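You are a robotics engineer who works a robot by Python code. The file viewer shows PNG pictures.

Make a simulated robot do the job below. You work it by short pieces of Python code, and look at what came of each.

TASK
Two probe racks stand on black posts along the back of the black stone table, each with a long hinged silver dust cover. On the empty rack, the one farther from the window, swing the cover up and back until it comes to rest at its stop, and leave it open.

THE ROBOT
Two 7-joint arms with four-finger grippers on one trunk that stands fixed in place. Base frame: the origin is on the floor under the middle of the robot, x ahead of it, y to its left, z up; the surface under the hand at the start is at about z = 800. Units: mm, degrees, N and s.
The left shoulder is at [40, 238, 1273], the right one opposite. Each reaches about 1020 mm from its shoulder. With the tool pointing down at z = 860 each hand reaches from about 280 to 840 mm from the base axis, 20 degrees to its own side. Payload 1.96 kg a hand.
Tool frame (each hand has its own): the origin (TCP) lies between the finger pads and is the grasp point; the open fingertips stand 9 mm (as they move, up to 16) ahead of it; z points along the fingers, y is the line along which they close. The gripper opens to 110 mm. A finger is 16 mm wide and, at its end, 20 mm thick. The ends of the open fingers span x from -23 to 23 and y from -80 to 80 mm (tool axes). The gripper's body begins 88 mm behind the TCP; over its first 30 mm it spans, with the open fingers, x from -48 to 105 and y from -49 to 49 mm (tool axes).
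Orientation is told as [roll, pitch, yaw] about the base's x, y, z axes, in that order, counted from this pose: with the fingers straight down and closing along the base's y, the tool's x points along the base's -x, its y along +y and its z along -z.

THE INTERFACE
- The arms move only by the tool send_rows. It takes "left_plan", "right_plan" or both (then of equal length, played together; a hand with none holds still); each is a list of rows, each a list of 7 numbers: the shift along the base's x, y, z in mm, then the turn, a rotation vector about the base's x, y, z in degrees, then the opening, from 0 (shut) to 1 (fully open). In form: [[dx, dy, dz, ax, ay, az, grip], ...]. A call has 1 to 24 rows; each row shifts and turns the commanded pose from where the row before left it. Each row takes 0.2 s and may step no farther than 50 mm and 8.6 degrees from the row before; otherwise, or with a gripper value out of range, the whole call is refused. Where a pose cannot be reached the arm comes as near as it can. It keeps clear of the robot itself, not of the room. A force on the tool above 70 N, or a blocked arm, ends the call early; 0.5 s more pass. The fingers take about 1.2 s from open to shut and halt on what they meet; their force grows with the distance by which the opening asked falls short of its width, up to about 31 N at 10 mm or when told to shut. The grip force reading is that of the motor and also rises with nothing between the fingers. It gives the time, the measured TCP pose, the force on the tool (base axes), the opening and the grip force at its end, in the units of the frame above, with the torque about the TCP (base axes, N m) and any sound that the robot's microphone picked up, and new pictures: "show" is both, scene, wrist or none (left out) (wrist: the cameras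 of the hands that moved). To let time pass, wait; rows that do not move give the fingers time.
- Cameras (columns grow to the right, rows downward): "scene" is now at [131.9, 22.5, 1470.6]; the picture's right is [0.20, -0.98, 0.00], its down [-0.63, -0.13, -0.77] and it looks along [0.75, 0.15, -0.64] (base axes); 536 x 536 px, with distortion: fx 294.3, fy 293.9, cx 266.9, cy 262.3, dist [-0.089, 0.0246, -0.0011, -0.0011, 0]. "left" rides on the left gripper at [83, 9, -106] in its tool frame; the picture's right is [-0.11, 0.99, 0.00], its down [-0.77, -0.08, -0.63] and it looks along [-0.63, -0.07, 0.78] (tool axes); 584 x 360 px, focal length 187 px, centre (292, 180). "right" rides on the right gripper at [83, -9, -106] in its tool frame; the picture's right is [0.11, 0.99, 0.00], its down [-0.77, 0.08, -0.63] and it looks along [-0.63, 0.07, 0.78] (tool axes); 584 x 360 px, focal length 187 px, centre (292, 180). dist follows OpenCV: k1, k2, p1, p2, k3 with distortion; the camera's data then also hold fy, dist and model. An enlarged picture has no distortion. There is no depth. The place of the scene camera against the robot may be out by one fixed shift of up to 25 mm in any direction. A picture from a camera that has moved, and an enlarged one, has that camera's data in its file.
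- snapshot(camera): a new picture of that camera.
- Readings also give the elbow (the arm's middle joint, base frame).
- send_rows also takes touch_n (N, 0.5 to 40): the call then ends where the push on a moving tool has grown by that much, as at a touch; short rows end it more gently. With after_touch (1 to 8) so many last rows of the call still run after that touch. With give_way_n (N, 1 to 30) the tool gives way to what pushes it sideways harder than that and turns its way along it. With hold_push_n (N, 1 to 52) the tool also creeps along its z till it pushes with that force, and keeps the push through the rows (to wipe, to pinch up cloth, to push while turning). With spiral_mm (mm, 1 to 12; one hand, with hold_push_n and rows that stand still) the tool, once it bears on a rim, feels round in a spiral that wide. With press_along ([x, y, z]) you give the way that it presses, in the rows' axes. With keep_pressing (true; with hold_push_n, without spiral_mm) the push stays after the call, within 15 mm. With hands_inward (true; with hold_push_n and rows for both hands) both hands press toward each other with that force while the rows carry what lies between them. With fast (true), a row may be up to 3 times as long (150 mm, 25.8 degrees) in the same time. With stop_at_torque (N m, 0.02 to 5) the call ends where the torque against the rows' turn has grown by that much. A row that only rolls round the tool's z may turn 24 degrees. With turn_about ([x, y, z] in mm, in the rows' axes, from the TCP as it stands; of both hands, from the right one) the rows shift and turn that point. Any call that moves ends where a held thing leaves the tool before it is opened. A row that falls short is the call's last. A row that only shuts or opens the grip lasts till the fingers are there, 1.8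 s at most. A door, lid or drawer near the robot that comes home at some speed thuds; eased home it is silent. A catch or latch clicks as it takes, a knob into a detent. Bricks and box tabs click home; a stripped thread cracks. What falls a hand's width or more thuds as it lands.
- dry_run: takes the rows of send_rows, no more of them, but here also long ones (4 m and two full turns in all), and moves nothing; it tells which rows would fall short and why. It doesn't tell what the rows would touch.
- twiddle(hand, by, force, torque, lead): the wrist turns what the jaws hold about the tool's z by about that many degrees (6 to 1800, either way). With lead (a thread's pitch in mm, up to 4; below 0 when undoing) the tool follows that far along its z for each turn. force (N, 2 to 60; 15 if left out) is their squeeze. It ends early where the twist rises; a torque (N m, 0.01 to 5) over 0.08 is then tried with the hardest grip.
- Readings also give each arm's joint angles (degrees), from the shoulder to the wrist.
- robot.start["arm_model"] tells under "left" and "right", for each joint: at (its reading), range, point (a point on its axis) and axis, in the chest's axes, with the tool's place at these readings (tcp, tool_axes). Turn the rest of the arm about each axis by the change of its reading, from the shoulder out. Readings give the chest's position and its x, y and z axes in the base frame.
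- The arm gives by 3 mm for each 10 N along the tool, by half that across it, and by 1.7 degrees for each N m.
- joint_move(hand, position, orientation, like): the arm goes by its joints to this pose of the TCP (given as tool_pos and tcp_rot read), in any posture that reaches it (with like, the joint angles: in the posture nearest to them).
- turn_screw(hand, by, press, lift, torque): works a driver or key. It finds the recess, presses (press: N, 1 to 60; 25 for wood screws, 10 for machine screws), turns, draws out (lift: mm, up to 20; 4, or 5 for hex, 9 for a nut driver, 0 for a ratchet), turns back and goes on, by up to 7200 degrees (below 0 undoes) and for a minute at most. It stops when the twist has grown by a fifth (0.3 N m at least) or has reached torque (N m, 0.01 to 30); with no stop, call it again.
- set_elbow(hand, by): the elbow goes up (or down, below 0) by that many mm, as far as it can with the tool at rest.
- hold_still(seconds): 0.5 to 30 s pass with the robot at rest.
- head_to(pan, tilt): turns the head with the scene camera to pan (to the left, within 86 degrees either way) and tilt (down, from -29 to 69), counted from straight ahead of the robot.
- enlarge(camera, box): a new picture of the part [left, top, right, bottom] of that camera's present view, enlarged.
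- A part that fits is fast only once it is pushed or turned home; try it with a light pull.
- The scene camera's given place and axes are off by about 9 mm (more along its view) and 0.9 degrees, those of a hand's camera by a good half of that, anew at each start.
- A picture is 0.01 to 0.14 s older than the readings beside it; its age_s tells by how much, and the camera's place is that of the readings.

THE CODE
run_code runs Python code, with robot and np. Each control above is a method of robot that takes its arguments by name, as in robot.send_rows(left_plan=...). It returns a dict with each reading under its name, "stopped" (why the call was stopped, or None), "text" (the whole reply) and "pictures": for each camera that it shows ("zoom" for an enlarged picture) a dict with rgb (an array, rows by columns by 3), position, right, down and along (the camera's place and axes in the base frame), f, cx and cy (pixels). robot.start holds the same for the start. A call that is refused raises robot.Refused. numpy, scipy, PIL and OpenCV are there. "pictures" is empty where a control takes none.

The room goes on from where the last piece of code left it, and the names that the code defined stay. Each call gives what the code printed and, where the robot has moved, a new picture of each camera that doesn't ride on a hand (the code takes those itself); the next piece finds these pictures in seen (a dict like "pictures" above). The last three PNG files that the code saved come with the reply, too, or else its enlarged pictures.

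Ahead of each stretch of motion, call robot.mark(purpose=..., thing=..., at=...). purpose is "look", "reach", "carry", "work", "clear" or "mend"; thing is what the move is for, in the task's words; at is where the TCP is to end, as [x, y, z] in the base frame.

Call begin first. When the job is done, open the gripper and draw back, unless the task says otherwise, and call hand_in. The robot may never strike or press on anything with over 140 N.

Request:
begin()

```text
The code runs in /workdir/runs/start0.
t: 0.0
left_tool_pos: [330.2, 159.1, 1322.5]
left_tcp_rot: [-0.1, 0.2, 3.2]
left_force: [0.1, 0.5, 0.8]
left_ft_torque: [0.02, 0.01, 0.01]
left_grip_width: 110.1
left_finger_force: 0.1
left_joint angles: [111.4, 36.0, -61.7, 128.8, -101.2, 137.7, -125.0]
left_elbow: [384.9, 477.9, 1424.6]
right_tool_pos: [428.7, -123.5, 1242.2]
right_tcp_rot: [0.0, 0.1, 3.1]
right_force: [-0.4, -0.1, -0.3]
right_ft_torque: [-0.01, 0.01, 0.02]
right_grip_width: 110.0
right_finger_force: 0.0
right_joint angles: [104.3, 33.4, -74.0, 121.3, -113.9, 130.1, -137.8]
right_elbow: [413.2, -451.0, 1378.6]
chest position: [-0.3, 0.4, 1272.8]
chest axes: [[1.0, 0.0, 0.0], [0.0, 1.0, 0.0], [0.0, 0.0, 1.0]]
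head pan, tilt: [11.4, 39.8]
at 0 s; pictures: scene
```

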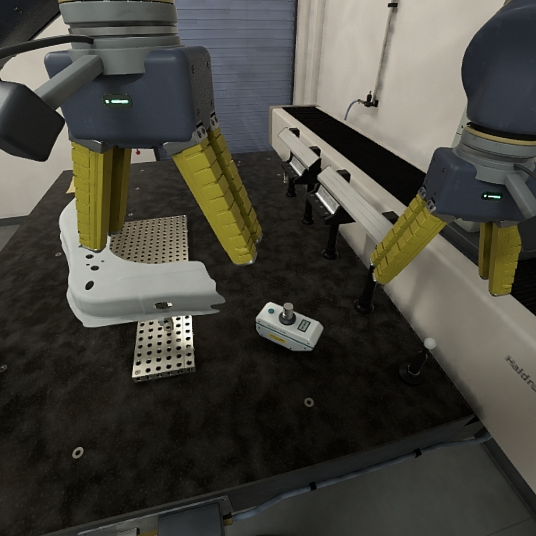

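```python
from PIL import Image
import json
print(robot.start.keys())
print(robot.start["arm_model"])
def save(p,name,scale=1):
    im=Image.fromarray(np.array(p['rgb']).astype(np.uint8))
    if scale!=1: im=im.resize((int(im.width*scale),int(im.height*scale)),Image.LANCZOS)
    im.save(name)
def info(p): return {k:v for k,v in p.items() if k!='rgb'}
s0=robot.snapshot(camera='scene')['pictures']['scene']
print(info(s0))
z=robot.enlarge(camera='scene',box=[250,100,470,320])['pictures']['zoom']; save(z,'z.png'); print(info(z))
l0=robot.snapshot(camera='left')['pictures']['left']; save(l0,'l.png',2)
r0=robot.snapshot(camera='right')['pictures']['right']; save(r0,'r.png',2)
print(info(l0),info(r0))
```

```text
dict_keys(['stopped', 'text', 't', 'left_tool_pos', 'left_tcp_rot', 'left_force', 'left_ft_torque', 'left_grip_width', 'left_finger_force', 'left_joint angles', 'left_elbow', 'right_tool_pos', 'right_tcp_rot', 'right_force', 'right_ft_torque', 'right_grip_width', 'right_finger_force', 'right_joint angles', 'right_elbow', 'chest position', 'chest axes', 'head pan, tilt', 'pictures', 'arm_model'])
{'left': {'at': [111.4, 35.96, -61.69, 128.79, -101.19, 137.68, -124.95], 'range': [[-66.0, 170.0], [-23.0, 147.0], [-147.0, 147.0], [2.0, 144.0], [-164.0, 164.0], [-164.0, 164.0], [-172.0, 172.0]], 'point': [[40.0, 161.1, 0.0], [40.0, 238.3, 0.0], [140.1, 316.3, 39.2], [383.7, 474.6, 151.5], [384.0, 373.5, 205.8], [329.9, 157.8, 277.3], [329.8, 157.7, 222.3]], 'axis': [[0.0, -1.0, 0.0], [-0.3648, 0.0, 0.9311], [-0.7536, -0.5872, -0.2953], [0.5805, -0.3838, -0.7181], [0.2318, 0.9233, -0.3061], [0.6815, 0.5358, 0.4984], [0.0012, 0.0017, 1.0]], 'slides': [False, False, False, False, False, False, False], 'tcp': [329.6, 157.4, 49.5], 'tool_axes': [[-0.9984, -0.0559, 0.0013], [-0.0559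, 0.9984, -0.0016], [-0.0012, -0.0017, -1.0]]}, 'right': {'at': [104.31, 33.39, -73.95, 121.29, -113.87, 130.14, -137.82], 'range': [[-66.0, 170.0], [-23.0, 147.0], [-147.0, 147.0], [2.0, 144.0], [-164.0, 164.0], [-164.0, 164.0], [-172.0, 172.0]], 'point': [[40.0, -161.1, 0.0], [40.0, -238.3, 0.0], [147.4, -311.4, 27.4], [412.7, -455.3, 104.5], [438.7, -350.3, 142.8], [429.2, -123.3, 197.3], [429.2, -123.3, 142.3]], 'axis': [[0.0, -1.0, 0.0], [0.2472, 0.0, -0.969], [0.8091, -0.5503, 0.2064], [-0.3849, -0.2308, 0.8936], [-0.0407, 0.9715, 0.2334], [-0.6156, 0.6091, -0.5], [-0.0001, 0.0001, -1.0]], 'slides': [False, False, False, False, False, False, False], 'tcp': [429.2, -123.3, -30.5], 'tool_axes': [[-0.9985, -0.0545, 0.0001], [-0.0546, 0.9985, 0.0001], [-0.0001, 0.0001, -1.0]]}}
{'position': array([ 131.9,   22.5, 1470.6]), 'right': array([ 0.1969, -0.9804,  0.    ]), 'down': array([-0.6279, -0.1261, -0.768 ]), 'along': array([ 0.753 ,  0.1512, -0.6405]), 'f': 294.3, 'cx': 266.9, 'cy': 262.3, 'fy': 293.9, 'dist': array([-0.089 ,  0.0246, -0.0011, -0.0011,  0.    ]), 'model': 'radial', 'age_s': 0.043}
{'position': array([ 131.9,   22.5, 1470.6]), 'right': array([ 0.1969, -0.9804,  0.    ]), 'down': array([-0.6279, -0.1261, -0.768 ]), 'along': array([ 0.753 ,  0.1512, -0.6405]), 'f': 675.5, 'cx': 39.4, 'cy': 396.3, 'age_s': 0.043}
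{'position': array([ 246.5,  163.4, 1428.1]), 'right': array([ 0.0523,  0.9986, -0.0013]), 'down': array([ 0.7762, -0.0398,  0.6292]), 'along': array([ 0.6283, -0.0339, -0.7773]), 'f': 187.2, 'cx': 292.0, 'cy': 180.0, 'age_s': 0.039} {'position': array([ 348.2, -135.8, 1348.8]), 'right': array([-0.1593,  0.9872,  0.0013]), 'down': array([0.7675, 0.123 , 0.6292]), 'along': array([ 0.621 ,  0.1011, -0.7772]), 'f': 187.2, 'cx': 292.0, 'cy': 180.0, 'age_s': 0.022}
at 0 s; pictures: z.png, l.png, r.png
```

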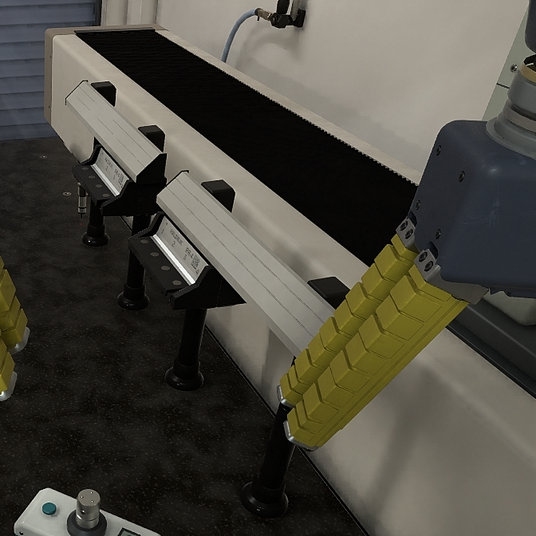

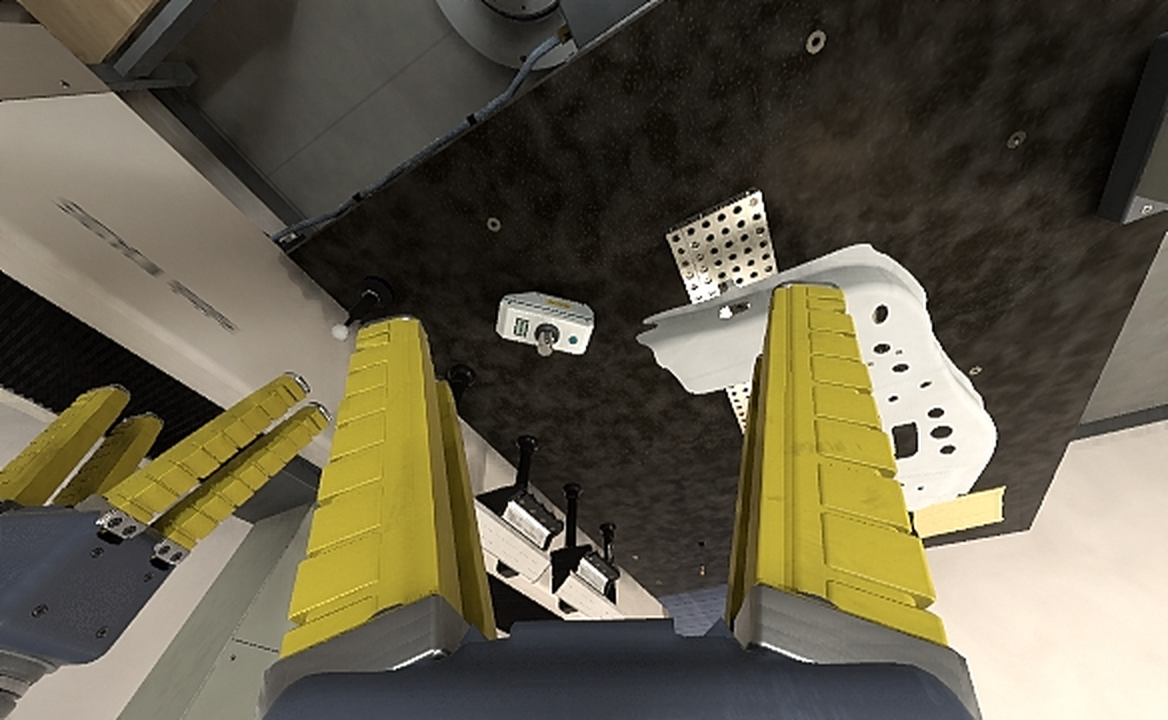

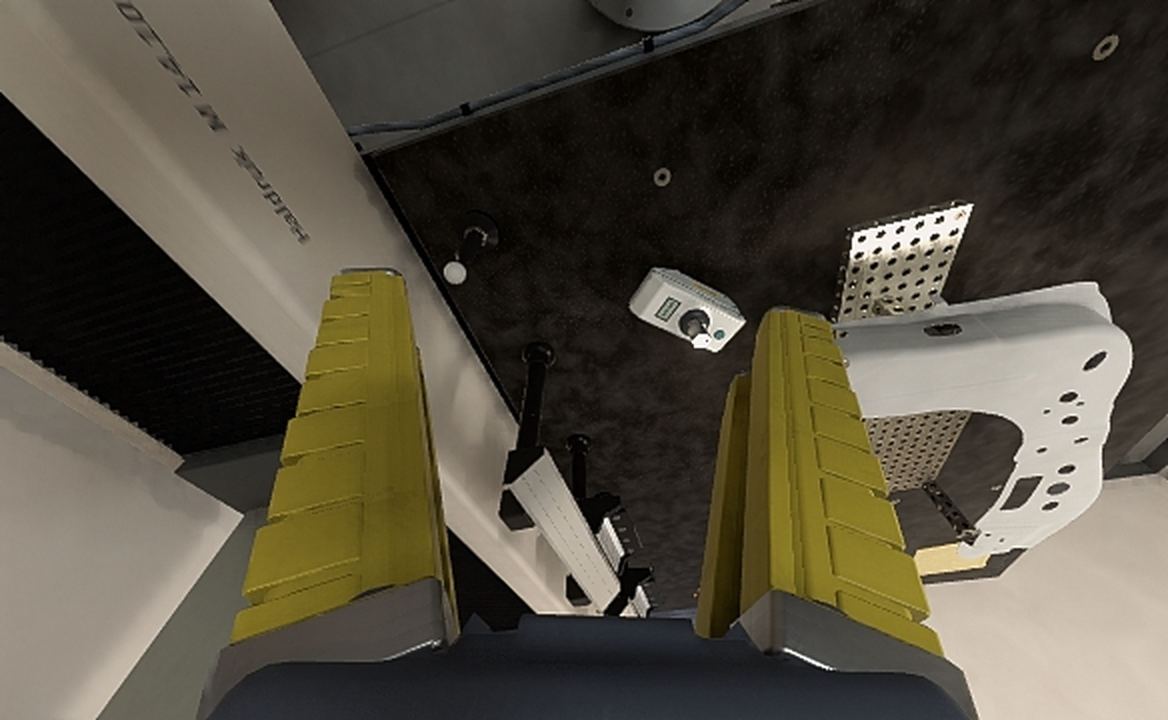

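```python
z1=robot.enlarge(camera='scene',box=[295,155,385,245])['pictures']['zoom']; save(z1,'z1.png',2); print(info(z1))
z2=robot.enlarge(camera='scene',box=[265,115,345,195])['pictures']['zoom']; save(z2,'z2.png',2); print(info(z2))
z3=robot.enlarge(camera='right',box=[235,205,345,315])['pictures']['zoom']; save(z3,'z3.png',2); print(info(z3),z3['rgb'].shape)
```

```text
{'position': array([ 131.9,   22.5, 1470.6]), 'right': array([ 0.1969, -0.9804,  0.    ]), 'down': array([-0.6279, -0.1261, -0.768 ]), 'along': array([ 0.753 ,  0.1512, -0.6405]), 'f': 1694.5, 'cx': -162.3, 'cy': 634.9, 'age_s': 0.043}
{'position': array([ 131.9,   22.5, 1470.6]), 'right': array([ 0.1969, -0.9804,  0.    ]), 'down': array([-0.6279, -0.1261, -0.768 ]), 'along': array([ 0.753 ,  0.1512, -0.6405]), 'f': 1882.0, 'cx': 16.9, 'cy': 968.3, 'age_s': 0.043}
{'position': array([ 348.2, -135.8, 1348.8]), 'right': array([-0.1593,  0.9872,  0.0013]), 'down': array([0.7675, 0.123 , 0.6292]), 'along': array([ 0.621 ,  0.1011, -0.7772]), 'f': 612.8, 'cx': 298.5, 'cy': -81.8, 'age_s': 0.022} (360, 584, 3)
at 0 s; pictures: z1.png, z2.png, z3.png
```

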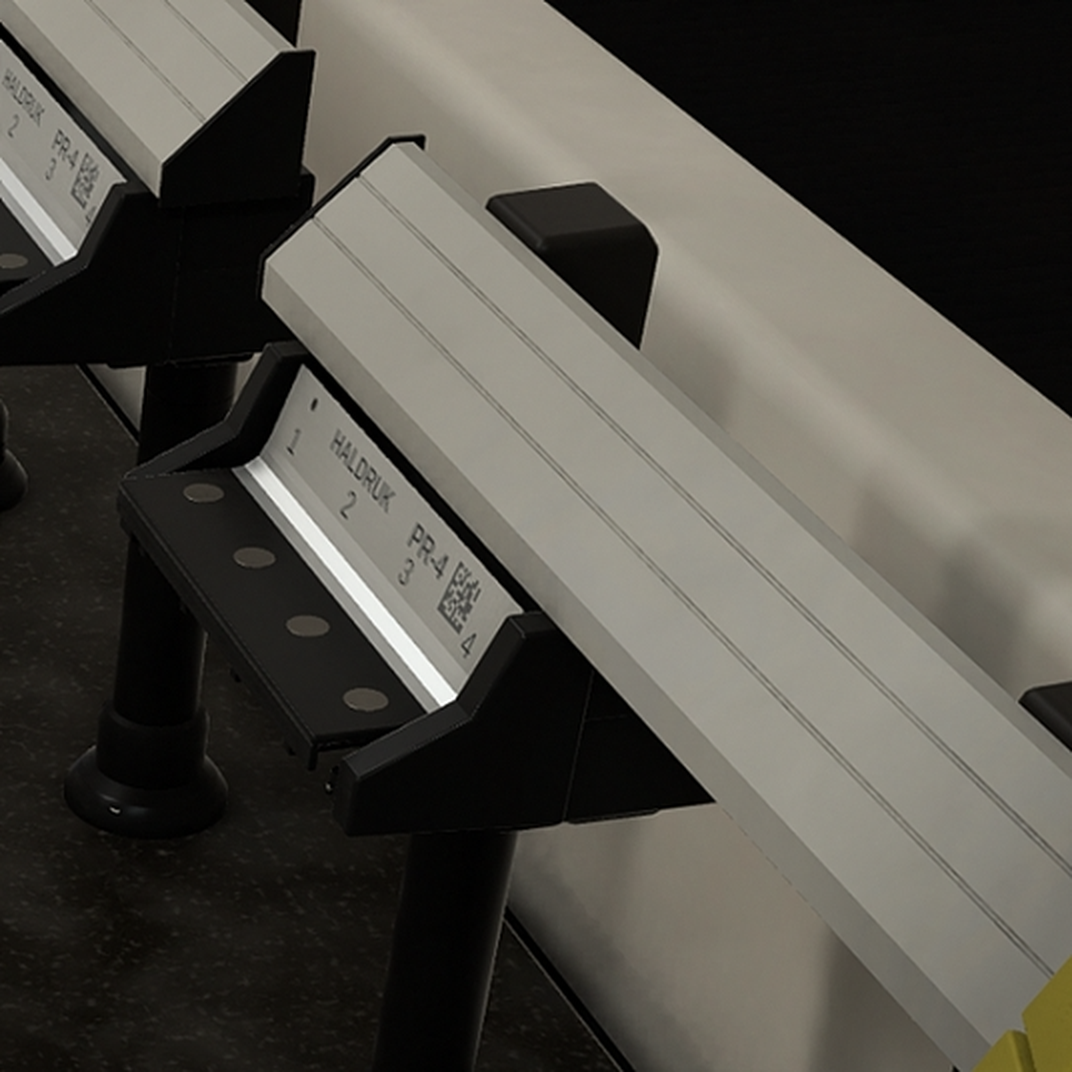

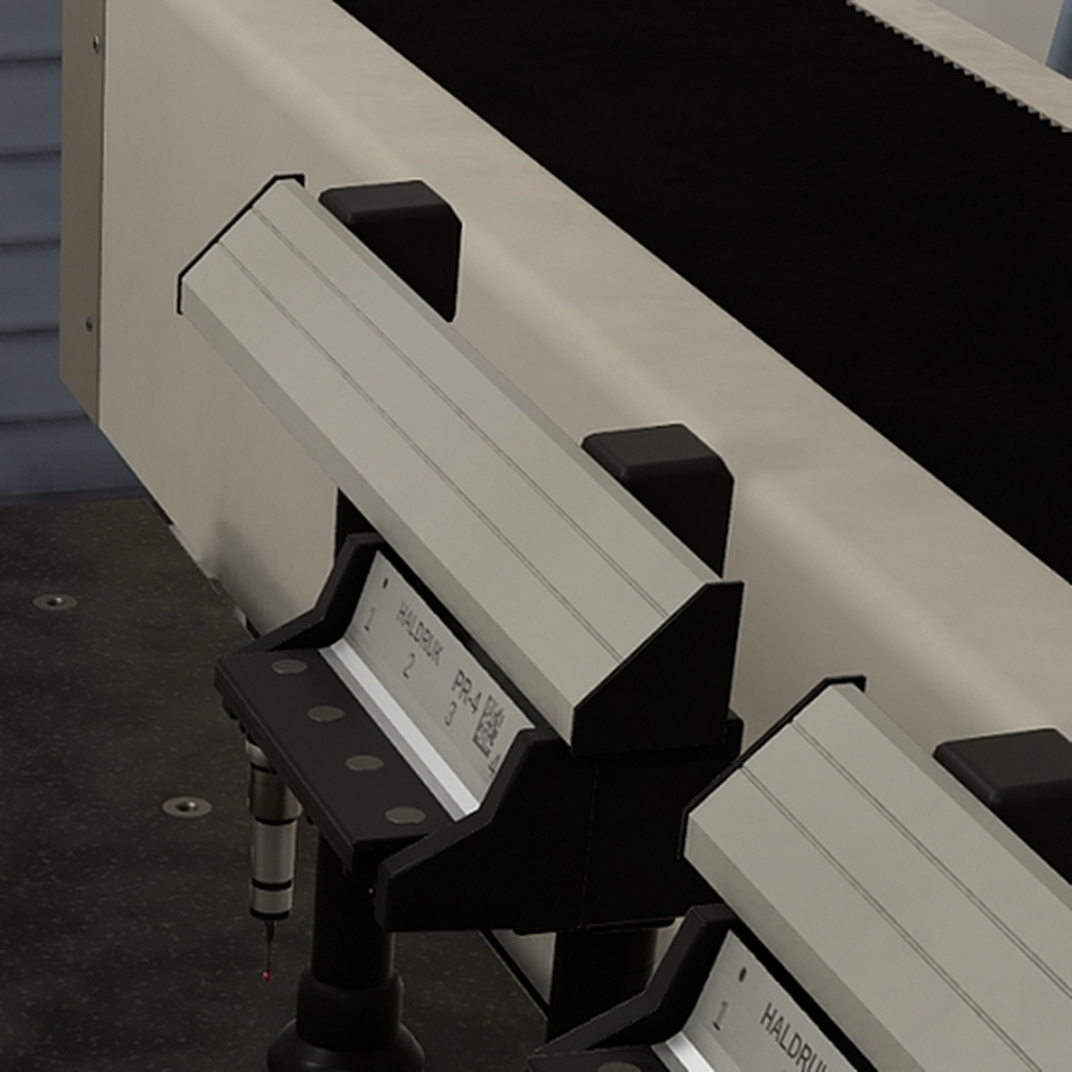

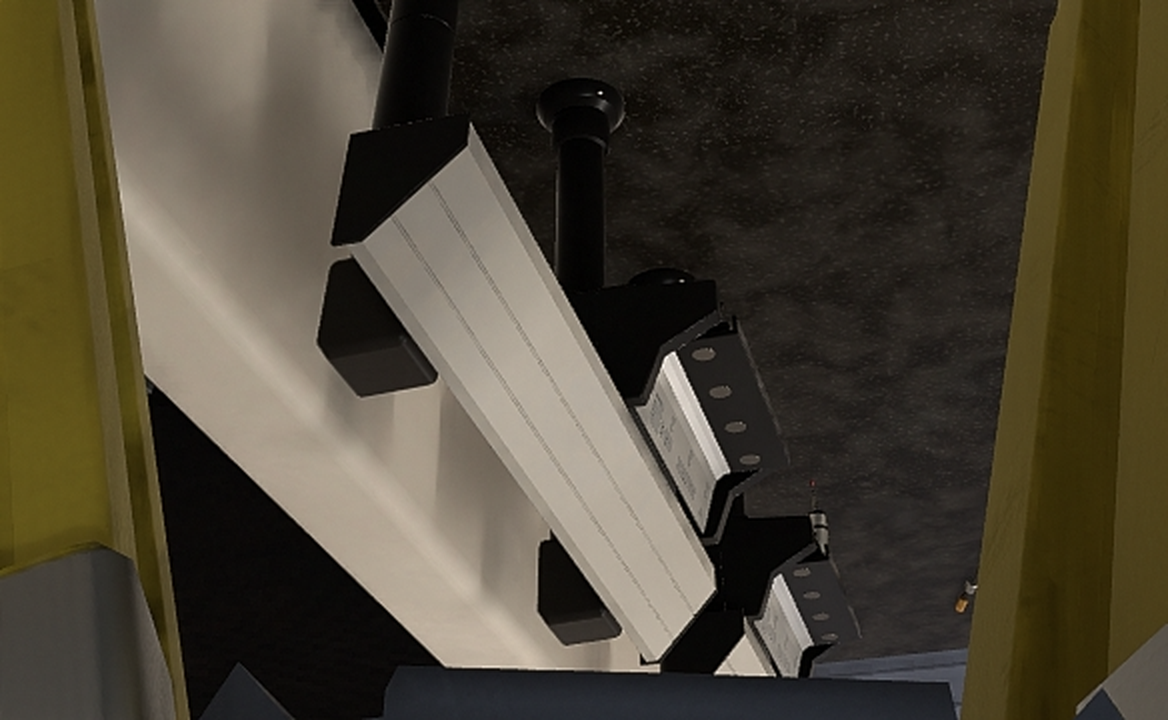

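```python
z4=robot.enlarge(camera='left',box=[225,225,325,315])['pictures']['zoom']; save(z4,'z4.png',2); print(info(z4))
z5=robot.enlarge(camera='right',box=[238,212,298,268])['pictures']['zoom']; 
a=np.array(z5['rgb']).astype(float)/255
def saveg(p,name,scale=2,g=0.5):
    a=np.array(p['rgb']).astype(float)/255
    im=Image.fromarray((255*a**g).astype(np.uint8)); im=im.resize((im.width*scale,im.height*scale),Image.LANCZOS); im.save(name)
saveg(z5,'z5.png'); print(info(z5))
z6=robot.enlarge(camera='scene',box=[320,190,450,320])['pictures']['zoom']; saveg(z6,'z6.png'); print(info(z6))
```

```text
{'position': array([ 246.5,  163.4, 1428.1]), 'right': array([ 0.0523,  0.9986, -0.0013]), 'down': array([ 0.7762, -0.0398,  0.6292]), 'along': array([ 0.6283, -0.0339, -0.7773]), 'f': 748.9, 'cx': 360.0, 'cy': -180.0, 'age_s': 0.039}
{'position': array([ 348.2, -135.8, 1348.8]), 'right': array([-0.1593,  0.9872,  0.0013]), 'down': array([0.7675, 0.123 , 0.6292]), 'along': array([ 0.621 ,  0.1011, -0.7772]), 'f': 1203.7, 'cx': 446.3, 'cy': -205.7, 'age_s': 0.022}
{'position': array([ 131.9,   22.5, 1470.6]), 'right': array([ 0.1969, -0.9804,  0.    ]), 'down': array([-0.6279, -0.1261, -0.768 ]), 'along': array([ 0.753 ,  0.1512, -0.6405]), 'f': 1149.7, 'cx': -208.3, 'cy': 296.9, 'age_s': 0.043}
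at 0 s; pictures: z4.png, z5.png, z6.png
```

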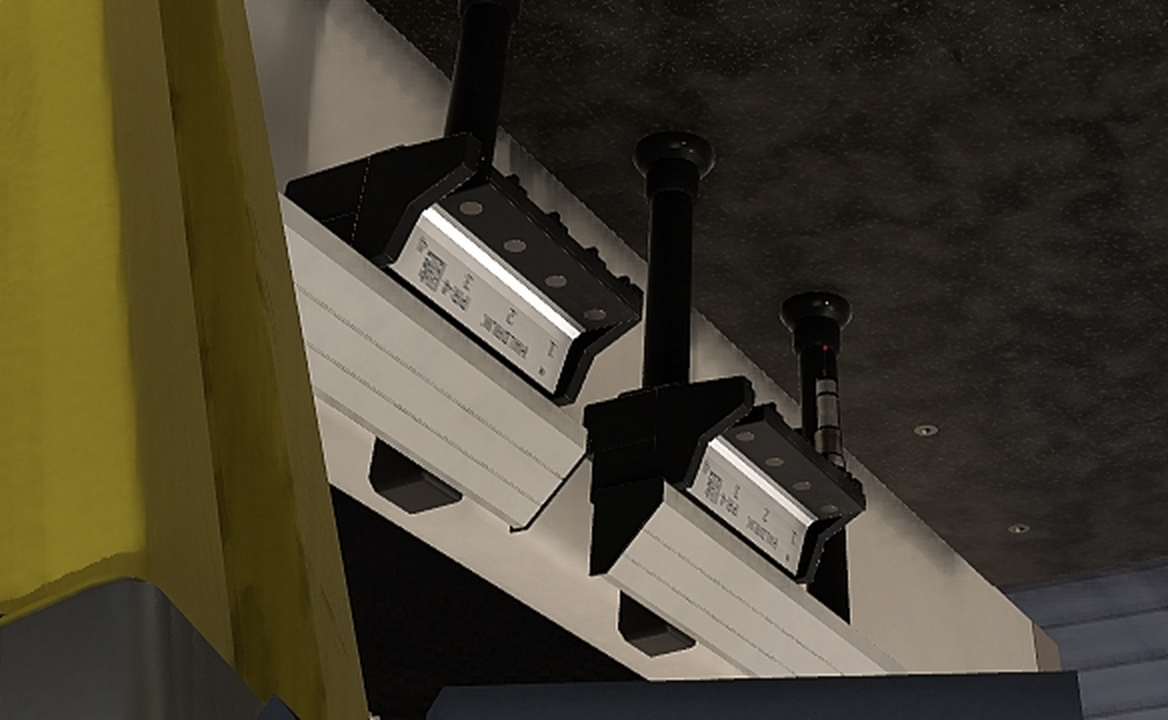

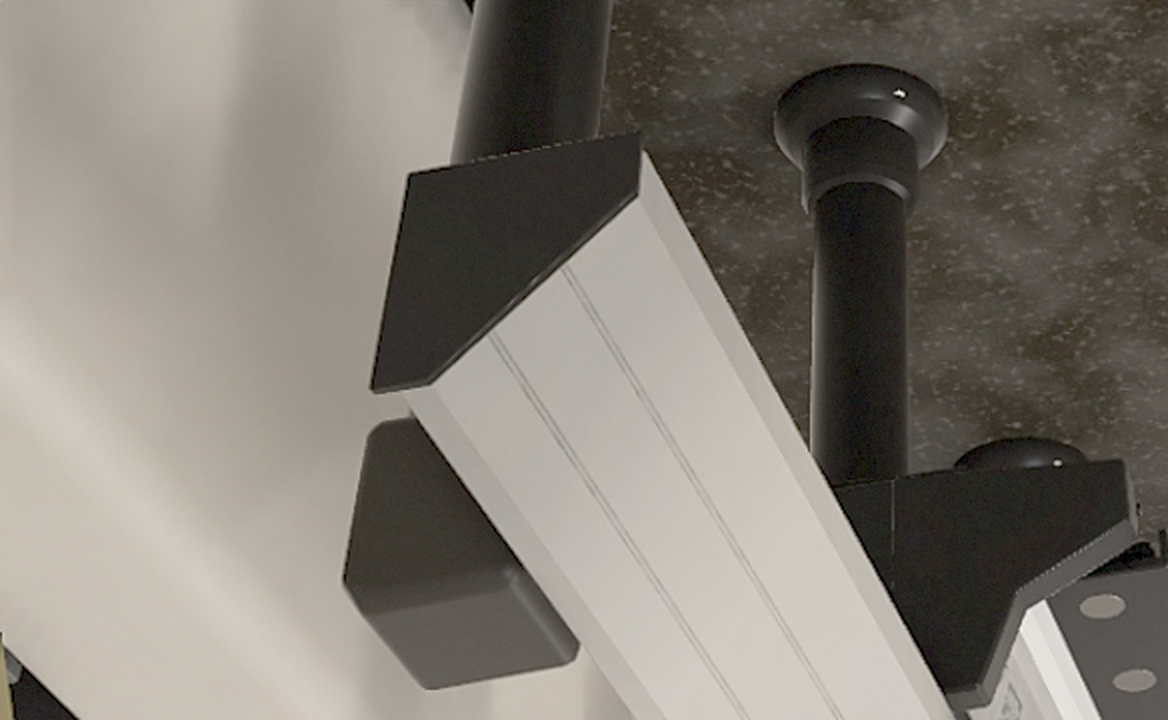

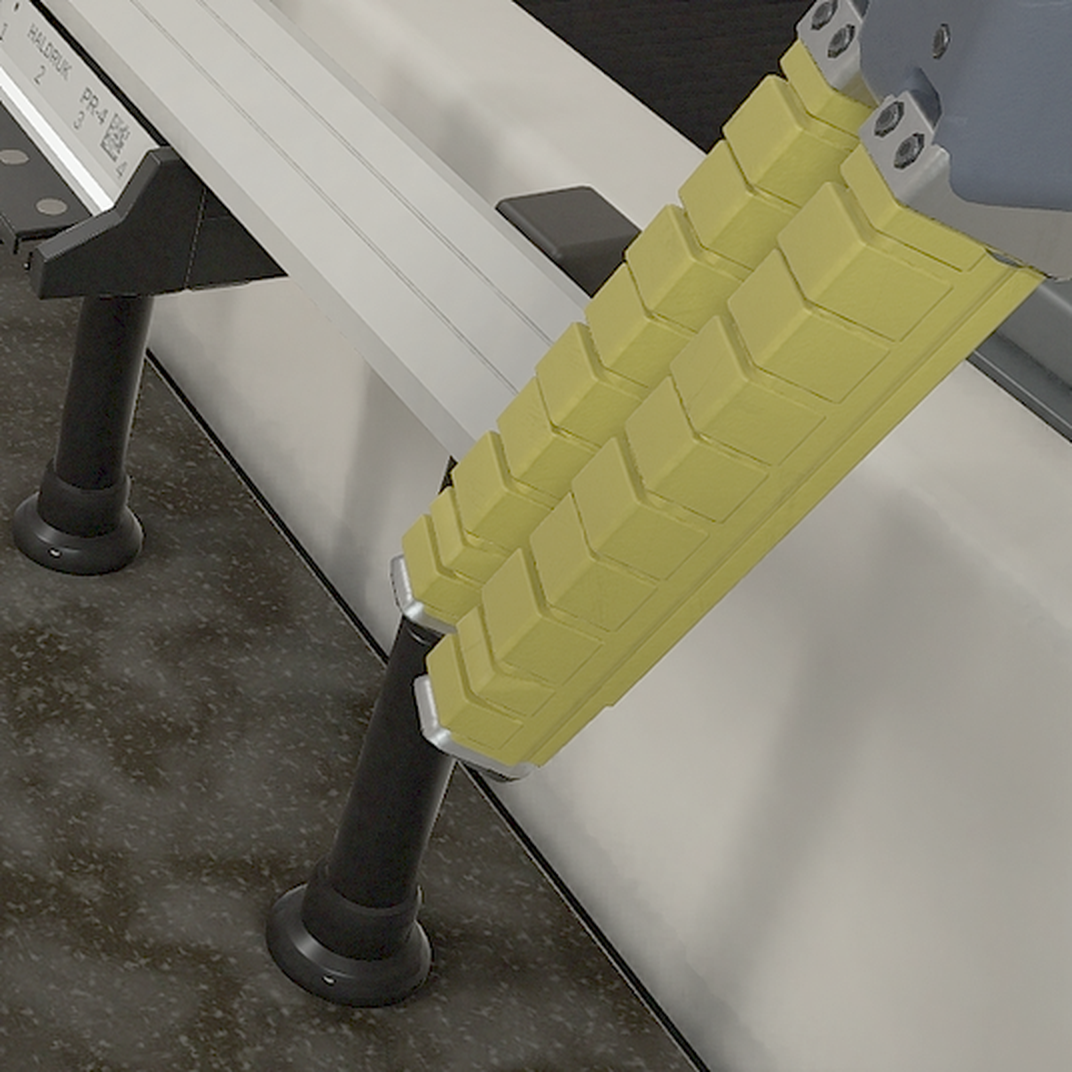

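```python
from scipy.spatial.transform import Rotation as Rot
from scipy.optimize import least_squares
np.set_printoptions(precision=1,suppress=True)
def ray(p,u,v,s=2):
    d=p['right']*(u/s-p['cx'])/p['f']+p['down']*(v/s-p['cy'])/p['f']+p['along']
    return np.array(p['position']),d/np.linalg.norm(d)
def tri(obs):
    A=np.zeros((3,3));b=np.zeros(3);rs=[ray(*o) for o in obs]
    for o,d in rs:
        M=np.eye(3)-np.outer(d,d);A+=M;b+=M@o
    X=np.linalg.solve(A,b)
    return X,[round(float(np.linalg.norm(np.cross(X-o,d))),1) for o,d in rs]
F={
'd1':[(z1,203,492),(z3,750,460),(z4,595,315)],
'd2':[(z1,254,557),(z3,735,427),(z4,556,281)],
'd3':[(z1,307,626),(z3,720,392),(z4,515,246)],
'd4':[(z1,366,699),(z3,704,354),(z4,471,208)],
'farTB':[(z1,424,136),(z3,641,662),(z4,511,530)],
'farTF':[(z1,390,138),(z3,657,662),(z4,524,530)],
'farFU':[(z1,264,257),(z3,716,590),(z4,587,456)],
'e1':[(z2,288,667),(z3,829,637),(z4,829,509)],
'e4':[(z2,405,816),(z3,802,573),(z4,745,437)],
'pnFF':[(z6,498,205),(z5,578,655)],
'pnFB':[(z6,586,186),(z5,425,688)],
'pnNF':[(z6,555,255),(z5,512,572)],
'pfFF':[(z1,487,200),(z3,621,635),(z4,462,497)],
'pfFB':[(z1,598,183),(z3,562,645),(z4,415,514)],
'ruby':[(z2,266,975),(z3,813,484),(z4,826,348)],
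'cheekFB':[(z1,347,836),(z5,1122,461),(z4,468,133)],
'2TB':[(z2,743,582),(z4,590,575)],
'2FU':[(z2,575,708),(z4,665,501)],
'2FB':[(z2,574,752),(z4,665,478)],
}
for k,o in F.items(): print(k,*tri(o))
```

```text
d1 [1008.1   53.8 1039.7] [8.6, 5.0, 4.3]
d2 [ 974.1   37.4 1038.8] [8.5, 5.0, 4.1]
d3 [ 939.3   21.3 1038.7] [8.5, 5.0, 4.1]
d4 [ 903.5    5.  1038.9] [8.5, 5.0, 4.0]
farTB [1087.2    6.1 1113.2] [8.4, 5.0, 4.4]
farTF [1082.6   14.3 1114.4] [8.2, 4.8, 4.1]
farFU [1070.5   45.7 1082.8] [9.0, 4.5, 5.0]
e1 [1269.6  174.7 1035.1] [8.8, 4.7, 4.6]
e4 [1162.5  125.9 1036.2] [8.8, 4.8, 4.6]
pnFF [ 762.6 -123.9 1132.7] [5.0, 5.0]
pnFB [ 775.9 -149.8 1134.3] [4.9, 4.9]
pnNF [ 739.7 -137.3 1131. ] [4.8, 4.8]
pfFF [1043.2  -12.1 1114.5] [8.5, 5.9, 4.2]
pfFB [1062.6  -40.2 1114.2] [9.7, 6.1, 5.0]
ruby [1272.2  178.3  932. ] [9.2, 5.1, 4.6]
cheekFB [ 875.3    5.3 1016.1] [8.5, 5.1, 3.8]
2TB [1217.1   35.5 1086.6] [4.6, 4.6]
2FU [1211.5   78.9 1049.1] [4.8, 4.8]
2FB [1215.8   78.2 1034.2] [4.9, 4.9]
at 0 s; pictures: none, as the robot has not moved
```

```python
import cv2
G={'wA':{'scene':(309,402),'left':(246.5,112),'right':(331,88.5)},
'wB':{'scene':(78,452),'left':(408,20.5),'right':(552.5,23.5)},
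'sph':{'scene':(430,343),'left':(170,165.5),'right':(227.5,136)},
'btn':{'scene':(271,311),'left':(286,170),'right':(359.5,167.5)},
'h1':{'scene':(89,285),'left':(440,157),'right':(547.5,180.5)},
'h2':{'scene':(94,268),'left':(441,174),'right':(534,199)}}
Z={};tiles=[]
for k,g in G.items():
    row=[]
    for c,(u,v) in g.items():
        h=12
        p=robot.enlarge(camera=c,box=[int(u-h),int(v-h),int(u+h),int(v+h)])['pictures']['zoom']
        Z[k,c]=p
        a=np.array(p['rgb']);H,W=a.shape[:2]
        row.append(a[H//2-100:H//2+100,W//2-100:W//2+100])
        print(k,c,p['f'],p['cx'],p['cy'])
    tiles.append(np.vstack(row))
Image.fromarray(np.hstack(tiles).astype(np.uint8)).save('t.png')
```

```text
wA scene 4171.8 -344.7 -1763.8
wA left 2808.5 982.0 1200.0
wA right 2808.5 -293.0 1560.0
wB scene 4171.8 3118.9 -2608.0
wB left 2808.5 -1448.0 2580.0
wB right 2808.5 -3608.0 2535.0
sph scene 4171.8 -2130.1 -921.5
sph left 2808.5 2122.0 405.0
sph right 2808.5 1267.0 840.0
btn scene 4171.8 209.2 -425.7
btn left 2808.5 382.0 330.0
btn right 2808.5 -713.0 375.0
h1 scene 4171.8 2867.5 -67.1
h1 left 2808.5 -1928.0 525.0
h1 right 2808.5 -3533.0 180.0
h2 scene 4171.8 2788.4 182.4
h2 left 2808.5 -1943.0 270.0
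h2 right 2808.5 -3338.0 -105.0
at 0 s; pictures: t.png
```

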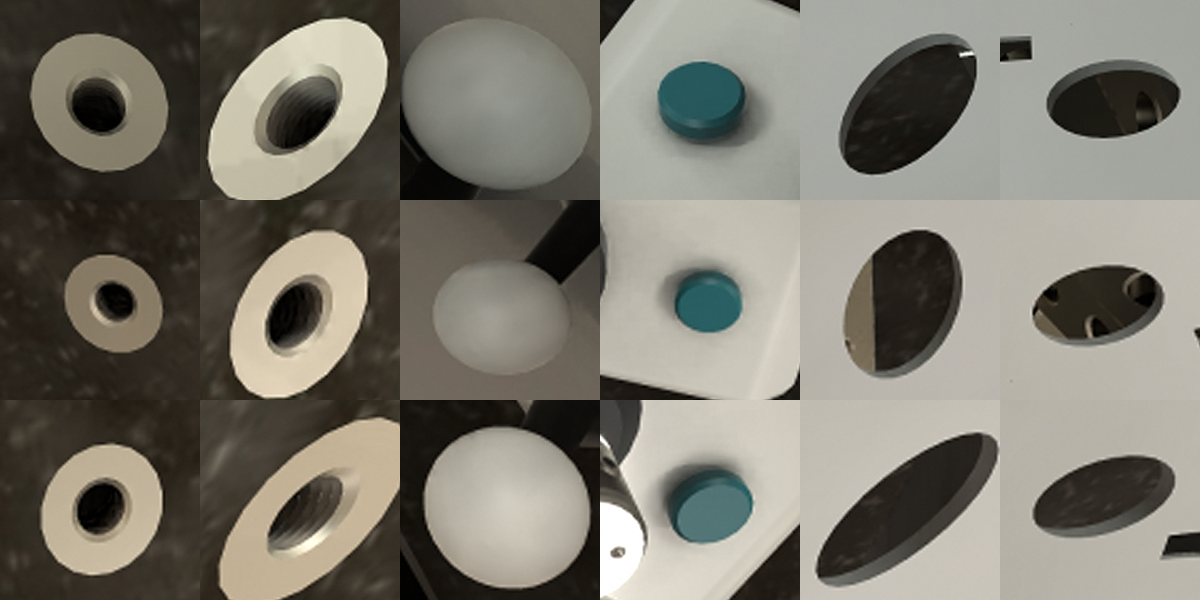

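```python
T={'wA':[(99,102),(113,303),(102,509)],'wB':[(298,110),(299,314),(311,513)],'sph':[(497,104),(502,317),(507,507)],'btn':[(701,92),(709,307),(713,513)],'h1':[(908,104),(903,304),(907,509)],'h2':[(1113,99),(1098,305),(1104,497)]}
for i,(k,t) in enumerate(T.items()):
    F[k]=[]
    for j,c in enumerate(['scene','left','right']):
        p=Z[k,c];H,W=p['rgb'].shape[:2]
        F[k].append((p,2*(t[j][0]-200*i+W//2-100),2*(t[j][1]-200*j+H//2-100)))
def cid(p):
    x=p['position'][0]
    return 0 if abs(x-131.9)<1 else (1 if abs(x-246.5)<1 else 2)
keys=list(F)
X0=np.array([tri(F[k])[0] for k in keys])
def res(x):
    C=x[:18].reshape(3,6);X=x[18:].reshape(-1,3);r=[]
    for k,P in zip(keys,X):
        for ob in F[k]:
            o,d=ray(*ob);c=C[cid(ob[0])]
            o=o+c[:3];d=Rot.from_rotvec(np.radians(c[3:])).apply(d)
            e=(P-o)/np.linalg.norm(P-o)
            r+=list(np.cross(e,d)/(0.003 if k[0]=='p' else 0.0008))
    r+=list(C[0,:3]/14)+list(C[0,3:]/0.55)+list(C[1:,:3].ravel()/3)+list(C[1:,3:].ravel()/0.3)
    g=lambda k:X[keys.index(k)]
    r+=[(g('wA')[2]-g('wB')[2])/0.5,(g('d4')[2]-g('e1')[2])/0.5]
    return np.array(r)
sol=least_squares(res,np.r_[np.zeros(18),X0.ravel()],loss='soft_l1')
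C=sol.x[:18].reshape(3,6);print(np.round(C,2).tolist(),sol.cost)
P={k:v for k,v in zip(keys,sol.x[18:].reshape(-1,3))}
for k in P: print(k,P[k])
```

```text
[[2.01, 11.1, 2.55, -0.02, -0.69, -0.18], [-1.32, -0.98, 1.15, -0.22, -0.35, 0.03], [1.2, 0.54, -1.29, 0.6, -0.22, -0.04]] 9.280908884272854
d1 [1003.4   56.3 1051.1]
d2 [ 969.2   40.1 1050.3]
d3 [ 934.2   24.2 1050.2]
d4 [ 899.5    8.1 1049.7]
farTB [1085.6    9.  1122.7]
farTF [1081.3   17.  1123.8]
farFU [1067.8   48.3 1092.8]
e1 [1261.1  175.6 1049.4]
e4 [1158.8  127.8 1048. ]
pnFF [ 795.1 -121.1 1123.3]
pnFB [ 812.6 -149.1 1123.1]
pnNF [ 770.6 -135.2 1121.3]
pfFF [1041.5   -9.2 1123.9]
pfFB [1060.5  -37.  1123.8]
ruby [1263.5  179.1  947.8]
cheekFB [ 869.3    8.4 1028.7]
2TB [1158.6   42.1 1119.4]
2FU [1149.8   82.9 1085.5]
2FB [1153.2   82.2 1072. ]
wA [459.8  -3.8 798.5]
wB [249.4 456.5 798.6]
sph [ 572.2 -250.2  936.2]
btn [637.2 120.3 896.2]
h1 [543.  551.7 990.7]
h2 [602.6 579.  992. ]
at 0 s; pictures: none, as the robot has not moved
```

```python
ang=np.arctan2(*(P['e1']-P['d4'])[[1,0]]);print(np.degrees(ang))
U=np.array([np.cos(ang),np.sin(ang),0]);N=np.array([-np.sin(ang),np.cos(ang),0]);Zv=np.array([0,0,1.])
B=np.array([U,N,Zv])
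for k in P: print(k,B@P[k])
def cray(p,u,v,s=2):
    o,d=ray(p,u,v,s);c=C[cid(p)]
    return B@(o+c[:3]),B@Rot.from_rotvec(np.radians(c[3:])).apply(d)
def hit(p,u,v,ax,val,s=2):
    o,d=cray(p,u,v,s);return o+d*(val-o[ax])/d[ax]
print('near TB',hit(z5,372,391,2,1123.3),'TF',hit(z5,430,384,2,1123.3),'FU',hit(z5,638,194,2,1092.8))
print('nearFU scene', hit(z6,452,456,1,-406))
for s in (630,640):
  print(s,[hit(z5,*q,0,s) for q in [(640,131),(638,194),(430,384),(372,391),(408,174)]])
s2=(B@P['2FU'])[0]
print([hit(z2,*q,0,1068) for q in [(574,752),(575,708),(706,584),(743,582),(728,745),(742,718),(385,930),(583,925),(596,760),(520,730)]])
sc=(B@P['cheekFB'])[0]
print([hit(z1,*q,0,sc) for q in [(347,836),(565,822),(715,802),(594,675),(560,628),(522,630),(590,720)]])
print([hit(z4,*q,0,sc) for q in [(468,133),(370,157),(290,182),(286,192),(352,245),(385,265)]])
saveg(z2,'z2.png',2,0.4);saveg(z4,'z4.png',2,0.4);saveg(z1,'z1.png',2,0.4)
```

```text
24.841106148752463
d1 [ 934.3 -370.4 1051.1]
d2 [ 896.4 -370.8 1050.3]
d3 [ 857.9 -370.5 1050.2]
d4 [ 819.7 -370.5 1049.7]
farTB [ 988.9 -447.9 1122.7]
farTF [ 988.4 -438.9 1123.8]
farFU [ 989.3 -404.7 1092.8]
e1 [1218.2 -370.5 1049.4]
e4 [1105.3 -370.8 1048. ]
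pnFF [ 670.6 -444.  1123.3]
pnFB [ 674.8 -476.7 1123.1]
pnNF [ 642.5 -446.5 1121.3]
pfFF [ 941.2 -445.9 1123.9]
pfFB [ 946.8 -479.1 1123.8]
ruby [1221.8 -368.2  947.8]
cheekFB [ 792.4 -357.5 1028.7]
2TB [1069.1 -448.6 1119.4]
2FU [1078.3 -407.8 1085.5]
2FB [1081.  -409.9 1072. ]
wA [ 415.7 -196.7  798.5]
wB [418.1 309.5 798.6]
sph [ 414.1 -467.4  936.2]
btn [ 628.8 -158.5  896.2]
h1 [724.5 272.5 990.7]
h2 [790.1 272.2 992. ]
near TB [ 578.2 -445.6 1123.3] TF [ 579.  -435.7 1123.3] FU [ 579.  -401.8 1092.8]
nearFU scene [ 610.6 -406.  1077.2]
630 [array([ 630. , -423.7, 1036.3]), array([ 630. , -422.9, 1052. ]), array([ 630. , -462.2, 1087.5]), array([ 630. , -474.3, 1086.8]), array([ 630. , -474.8, 1036. ])]
640 [array([ 640. , -427.9, 1027.9]), array([ 640. , -427.1, 1044. ]), array([ 640. , -467.5, 1080.4]), array([ 640. , -479.8, 1079.7]), array([ 640. , -480.3, 1027.6])]
[array([1068. , -404.6, 1077.6]), array([1068. , -403.7, 1089.9]), array([1068. , -437.5, 1120.5]), array([1068. , -448.1, 1120.1]), array([1068. , -449.5, 1075.5]), array([1068. , -452.6, 1082.7]), array([1068. , -353.8, 1031.7]), array([1068. , -412.3, 1027.1]), array([1068. , -411.2, 1074.8]), array([1068. , -388.5, 1085.2])]
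[array([ 792.4, -357.5, 1028.2]), array([ 792.4, -416.6, 1023.8]), array([ 792.4, -457.7, 1023.8]), array([ 792.4, -416.6, 1065.4]), array([ 792.4, -405.1, 1079.6]), array([ 792.4, -395.1, 1080.3]), array([ 792.4, -417.9, 1052.7])]
[array([ 792.4, -357.6, 1028.7]), array([ 792.4, -415.5, 1024.9]), array([ 792.4, -464.4, 1024.9]), array([ 792.4, -465.4, 1030. ]), array([ 792.4, -415.4, 1070.3]), array([ 792.4, -393.4, 1085.4])]
at 0 s; pictures: z2.png, z4.png, z1.png
```

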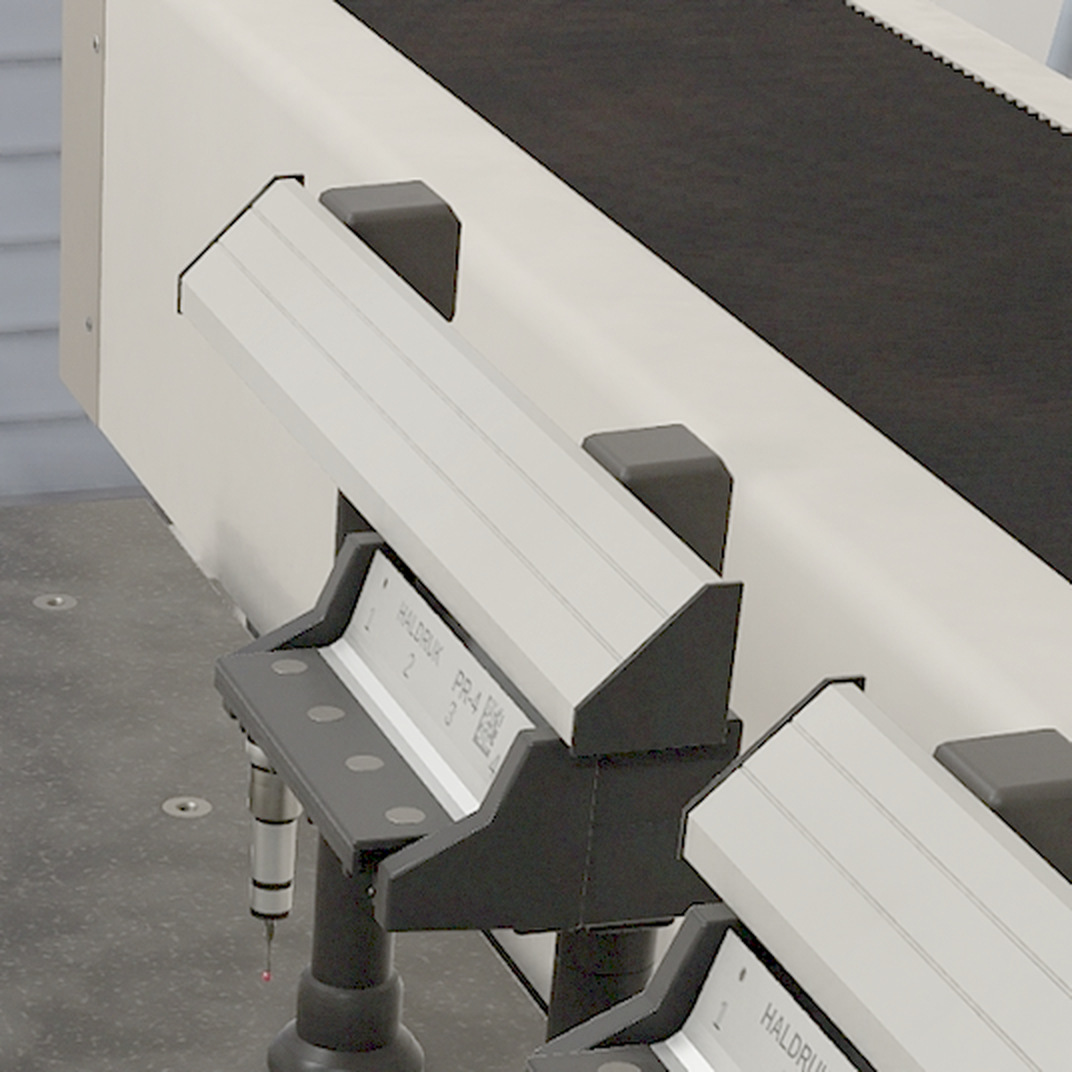

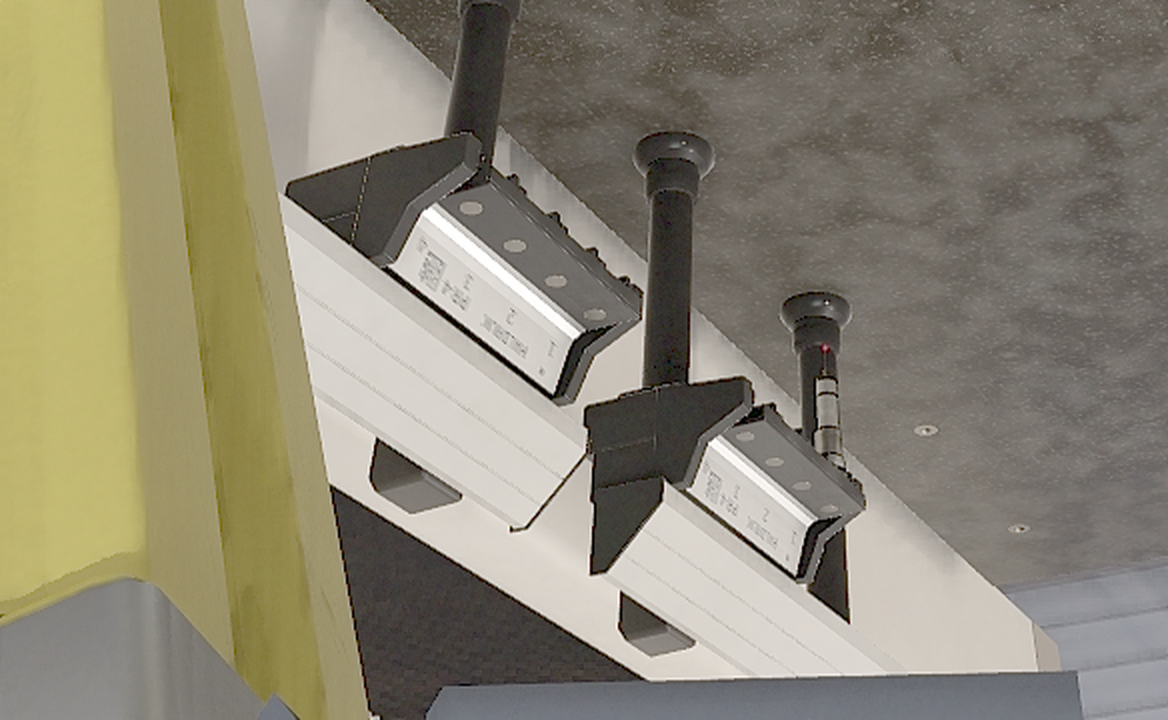

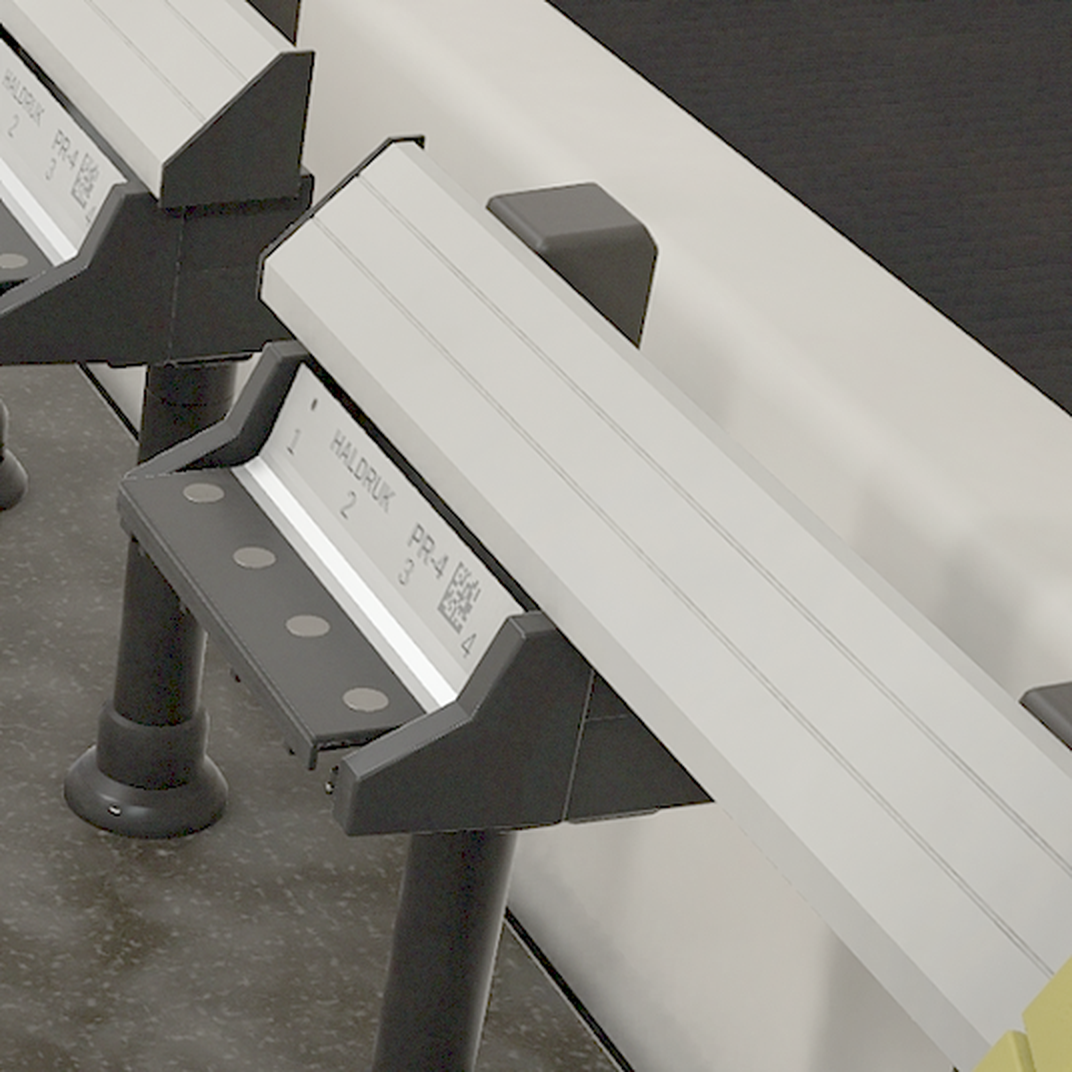

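```python
def line2(obs):
    A=[];b=[]
    for ob in obs:
        o,d=cray(*ob);n=np.array([-d[2],d[1]]);n/=np.linalg.norm(n);A.append(n);b.append(n@o[1:])
    x=np.linalg.lstsq(np.array(A),np.array(b),rcond=None)[0];return x,np.array(A)@x-b
print('bellows front edge',line2([(z1,545,0),(z1,1071,418),(z3,150,380),(z3,443,665),(z4,330,483),(z4,650,680),(r0,0,92),(r0,300,380)]))
print('beam foot',hit(z1,505,905,2,798.5),hit(z6,705,1068,2,798.5),hit(r0,365,160,2,798.5))
print('post feet',hit(z6,350,945,2,802),hit(z6,79,530,2,802),hit(z5,861,122,2,802),hit(r0,538,355,2,802))
print('lip bottom',line2([(z1,265,298),(z1,955,1070),(z5,645,150),(z5,950,712),(z4,283,197),(z4,583,430)]))
print('lip top',line2([(z1,268,260),(z1,990,1046),(z5,640,198),(z5,935,718),(z4,288,226),(z4,585,455)]))
print('groove1',line2([(z1,315,217),(z1,1052,975),(z5,565,267),(z5,846,718),(z4,300,286),(z4,560,479)]))
print('groove2',line2([(z1,361,176),(z1,1071,872),(z5,493,334),(z5,744,718),(z4,310,345),(z4,540,503)]))
print('top back',line2([(z1,412,143),(z1,1071,750),(z5,408,402),(z5,636,718),(z4,318,400),(z4,511,525)]))
for s in (582,586):
  print(s,[hit(z5,*q,0,s) for q in [(640,131),(638,194),(430,384),(372,391),(408,174)]])
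print('block',[hit(z5,*q,0,642) for q in [(512,572),(365,615),(343,580),(368,432),(385,420),(412,417)]])
print('post',[hit(z5,*q,0,657) for q in [(452,160),(598,135),(476,0),(612,0)]])
z7=robot.enlarge(camera='right',box=[0,0,292,300])['pictures']['zoom']; saveg(z7,'z7.png',2,0.7)
z8=robot.enlarge(camera='scene',box=[336,236,536,536])['pictures']['zoom']; saveg(z8,'z8.png',2,0.7)
```

```text
bellows front edge (array([-650.9, 1036. ]), array([ 2.1, -0.4,  0.9,  3.4, -1.5,  0.3, -2.1, -2.9]))
beam foot [1074.  -566.4  798.5] [ 572.1 -562.5  798.5] [ 288.1 -569.4  798.5]
post feet [ 655.8 -461.6  802. ] [ 927.7 -464.6  802. ] [ 926.  -462.4  802. ] [ 656.3 -463.6  802. ]
lip bottom (array([-401.8, 1083.7]), array([ 1.1, -2. , -0.6,  0.9, -0.8,  1.3]))
lip top (array([-400.6, 1095.4]), array([ 1.3, -1.4, -0.1,  0.2, -1.5,  1.6]))
groove1 (array([-413.4, 1106. ]), array([ 1.4, -0.8, -0. , -0.2, -1.6,  1.2]))
groove2 (array([-426.6, 1115.5]), array([ 1.5, -0.9, -0.7,  0.5, -0.4,  0. ]))
top back (array([-440.1, 1125.3]), array([ 0.5, -0.6, -0.3,  0.3,  0.2, -0.1]))
582 [array([ 582. , -403.7, 1076.7]), array([ 582. , -403. , 1090.4]), array([ 582. , -437.2, 1121.2]), array([ 582. , -447.7, 1120.6]), array([ 582. , -448.1, 1076.5])]
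586 [array([ 586. , -405.4, 1073.3]), array([ 586. , -404.7, 1087.2]), array([ 586. , -439.3, 1118.4]), array([ 586. , -449.9, 1117.8]), array([ 586. , -450.3, 1073.1])]
block [array([ 642. , -446.2, 1121.5]), array([ 642. , -474.4, 1125.3]), array([ 642. , -480.1, 1117.7]), array([ 642. , -480.2, 1087.4]), array([ 642. , -477. , 1085.4]), array([ 642. , -471.3, 1085.8])]
post [array([ 657. , -479.4, 1011.7]), array([ 657. , -444.8, 1012.5]), array([ 657. , -479.9,  965. ]), array([ 657. , -444.8,  973.6])]
at 0 s; pictures: z7.png, z8.png
```

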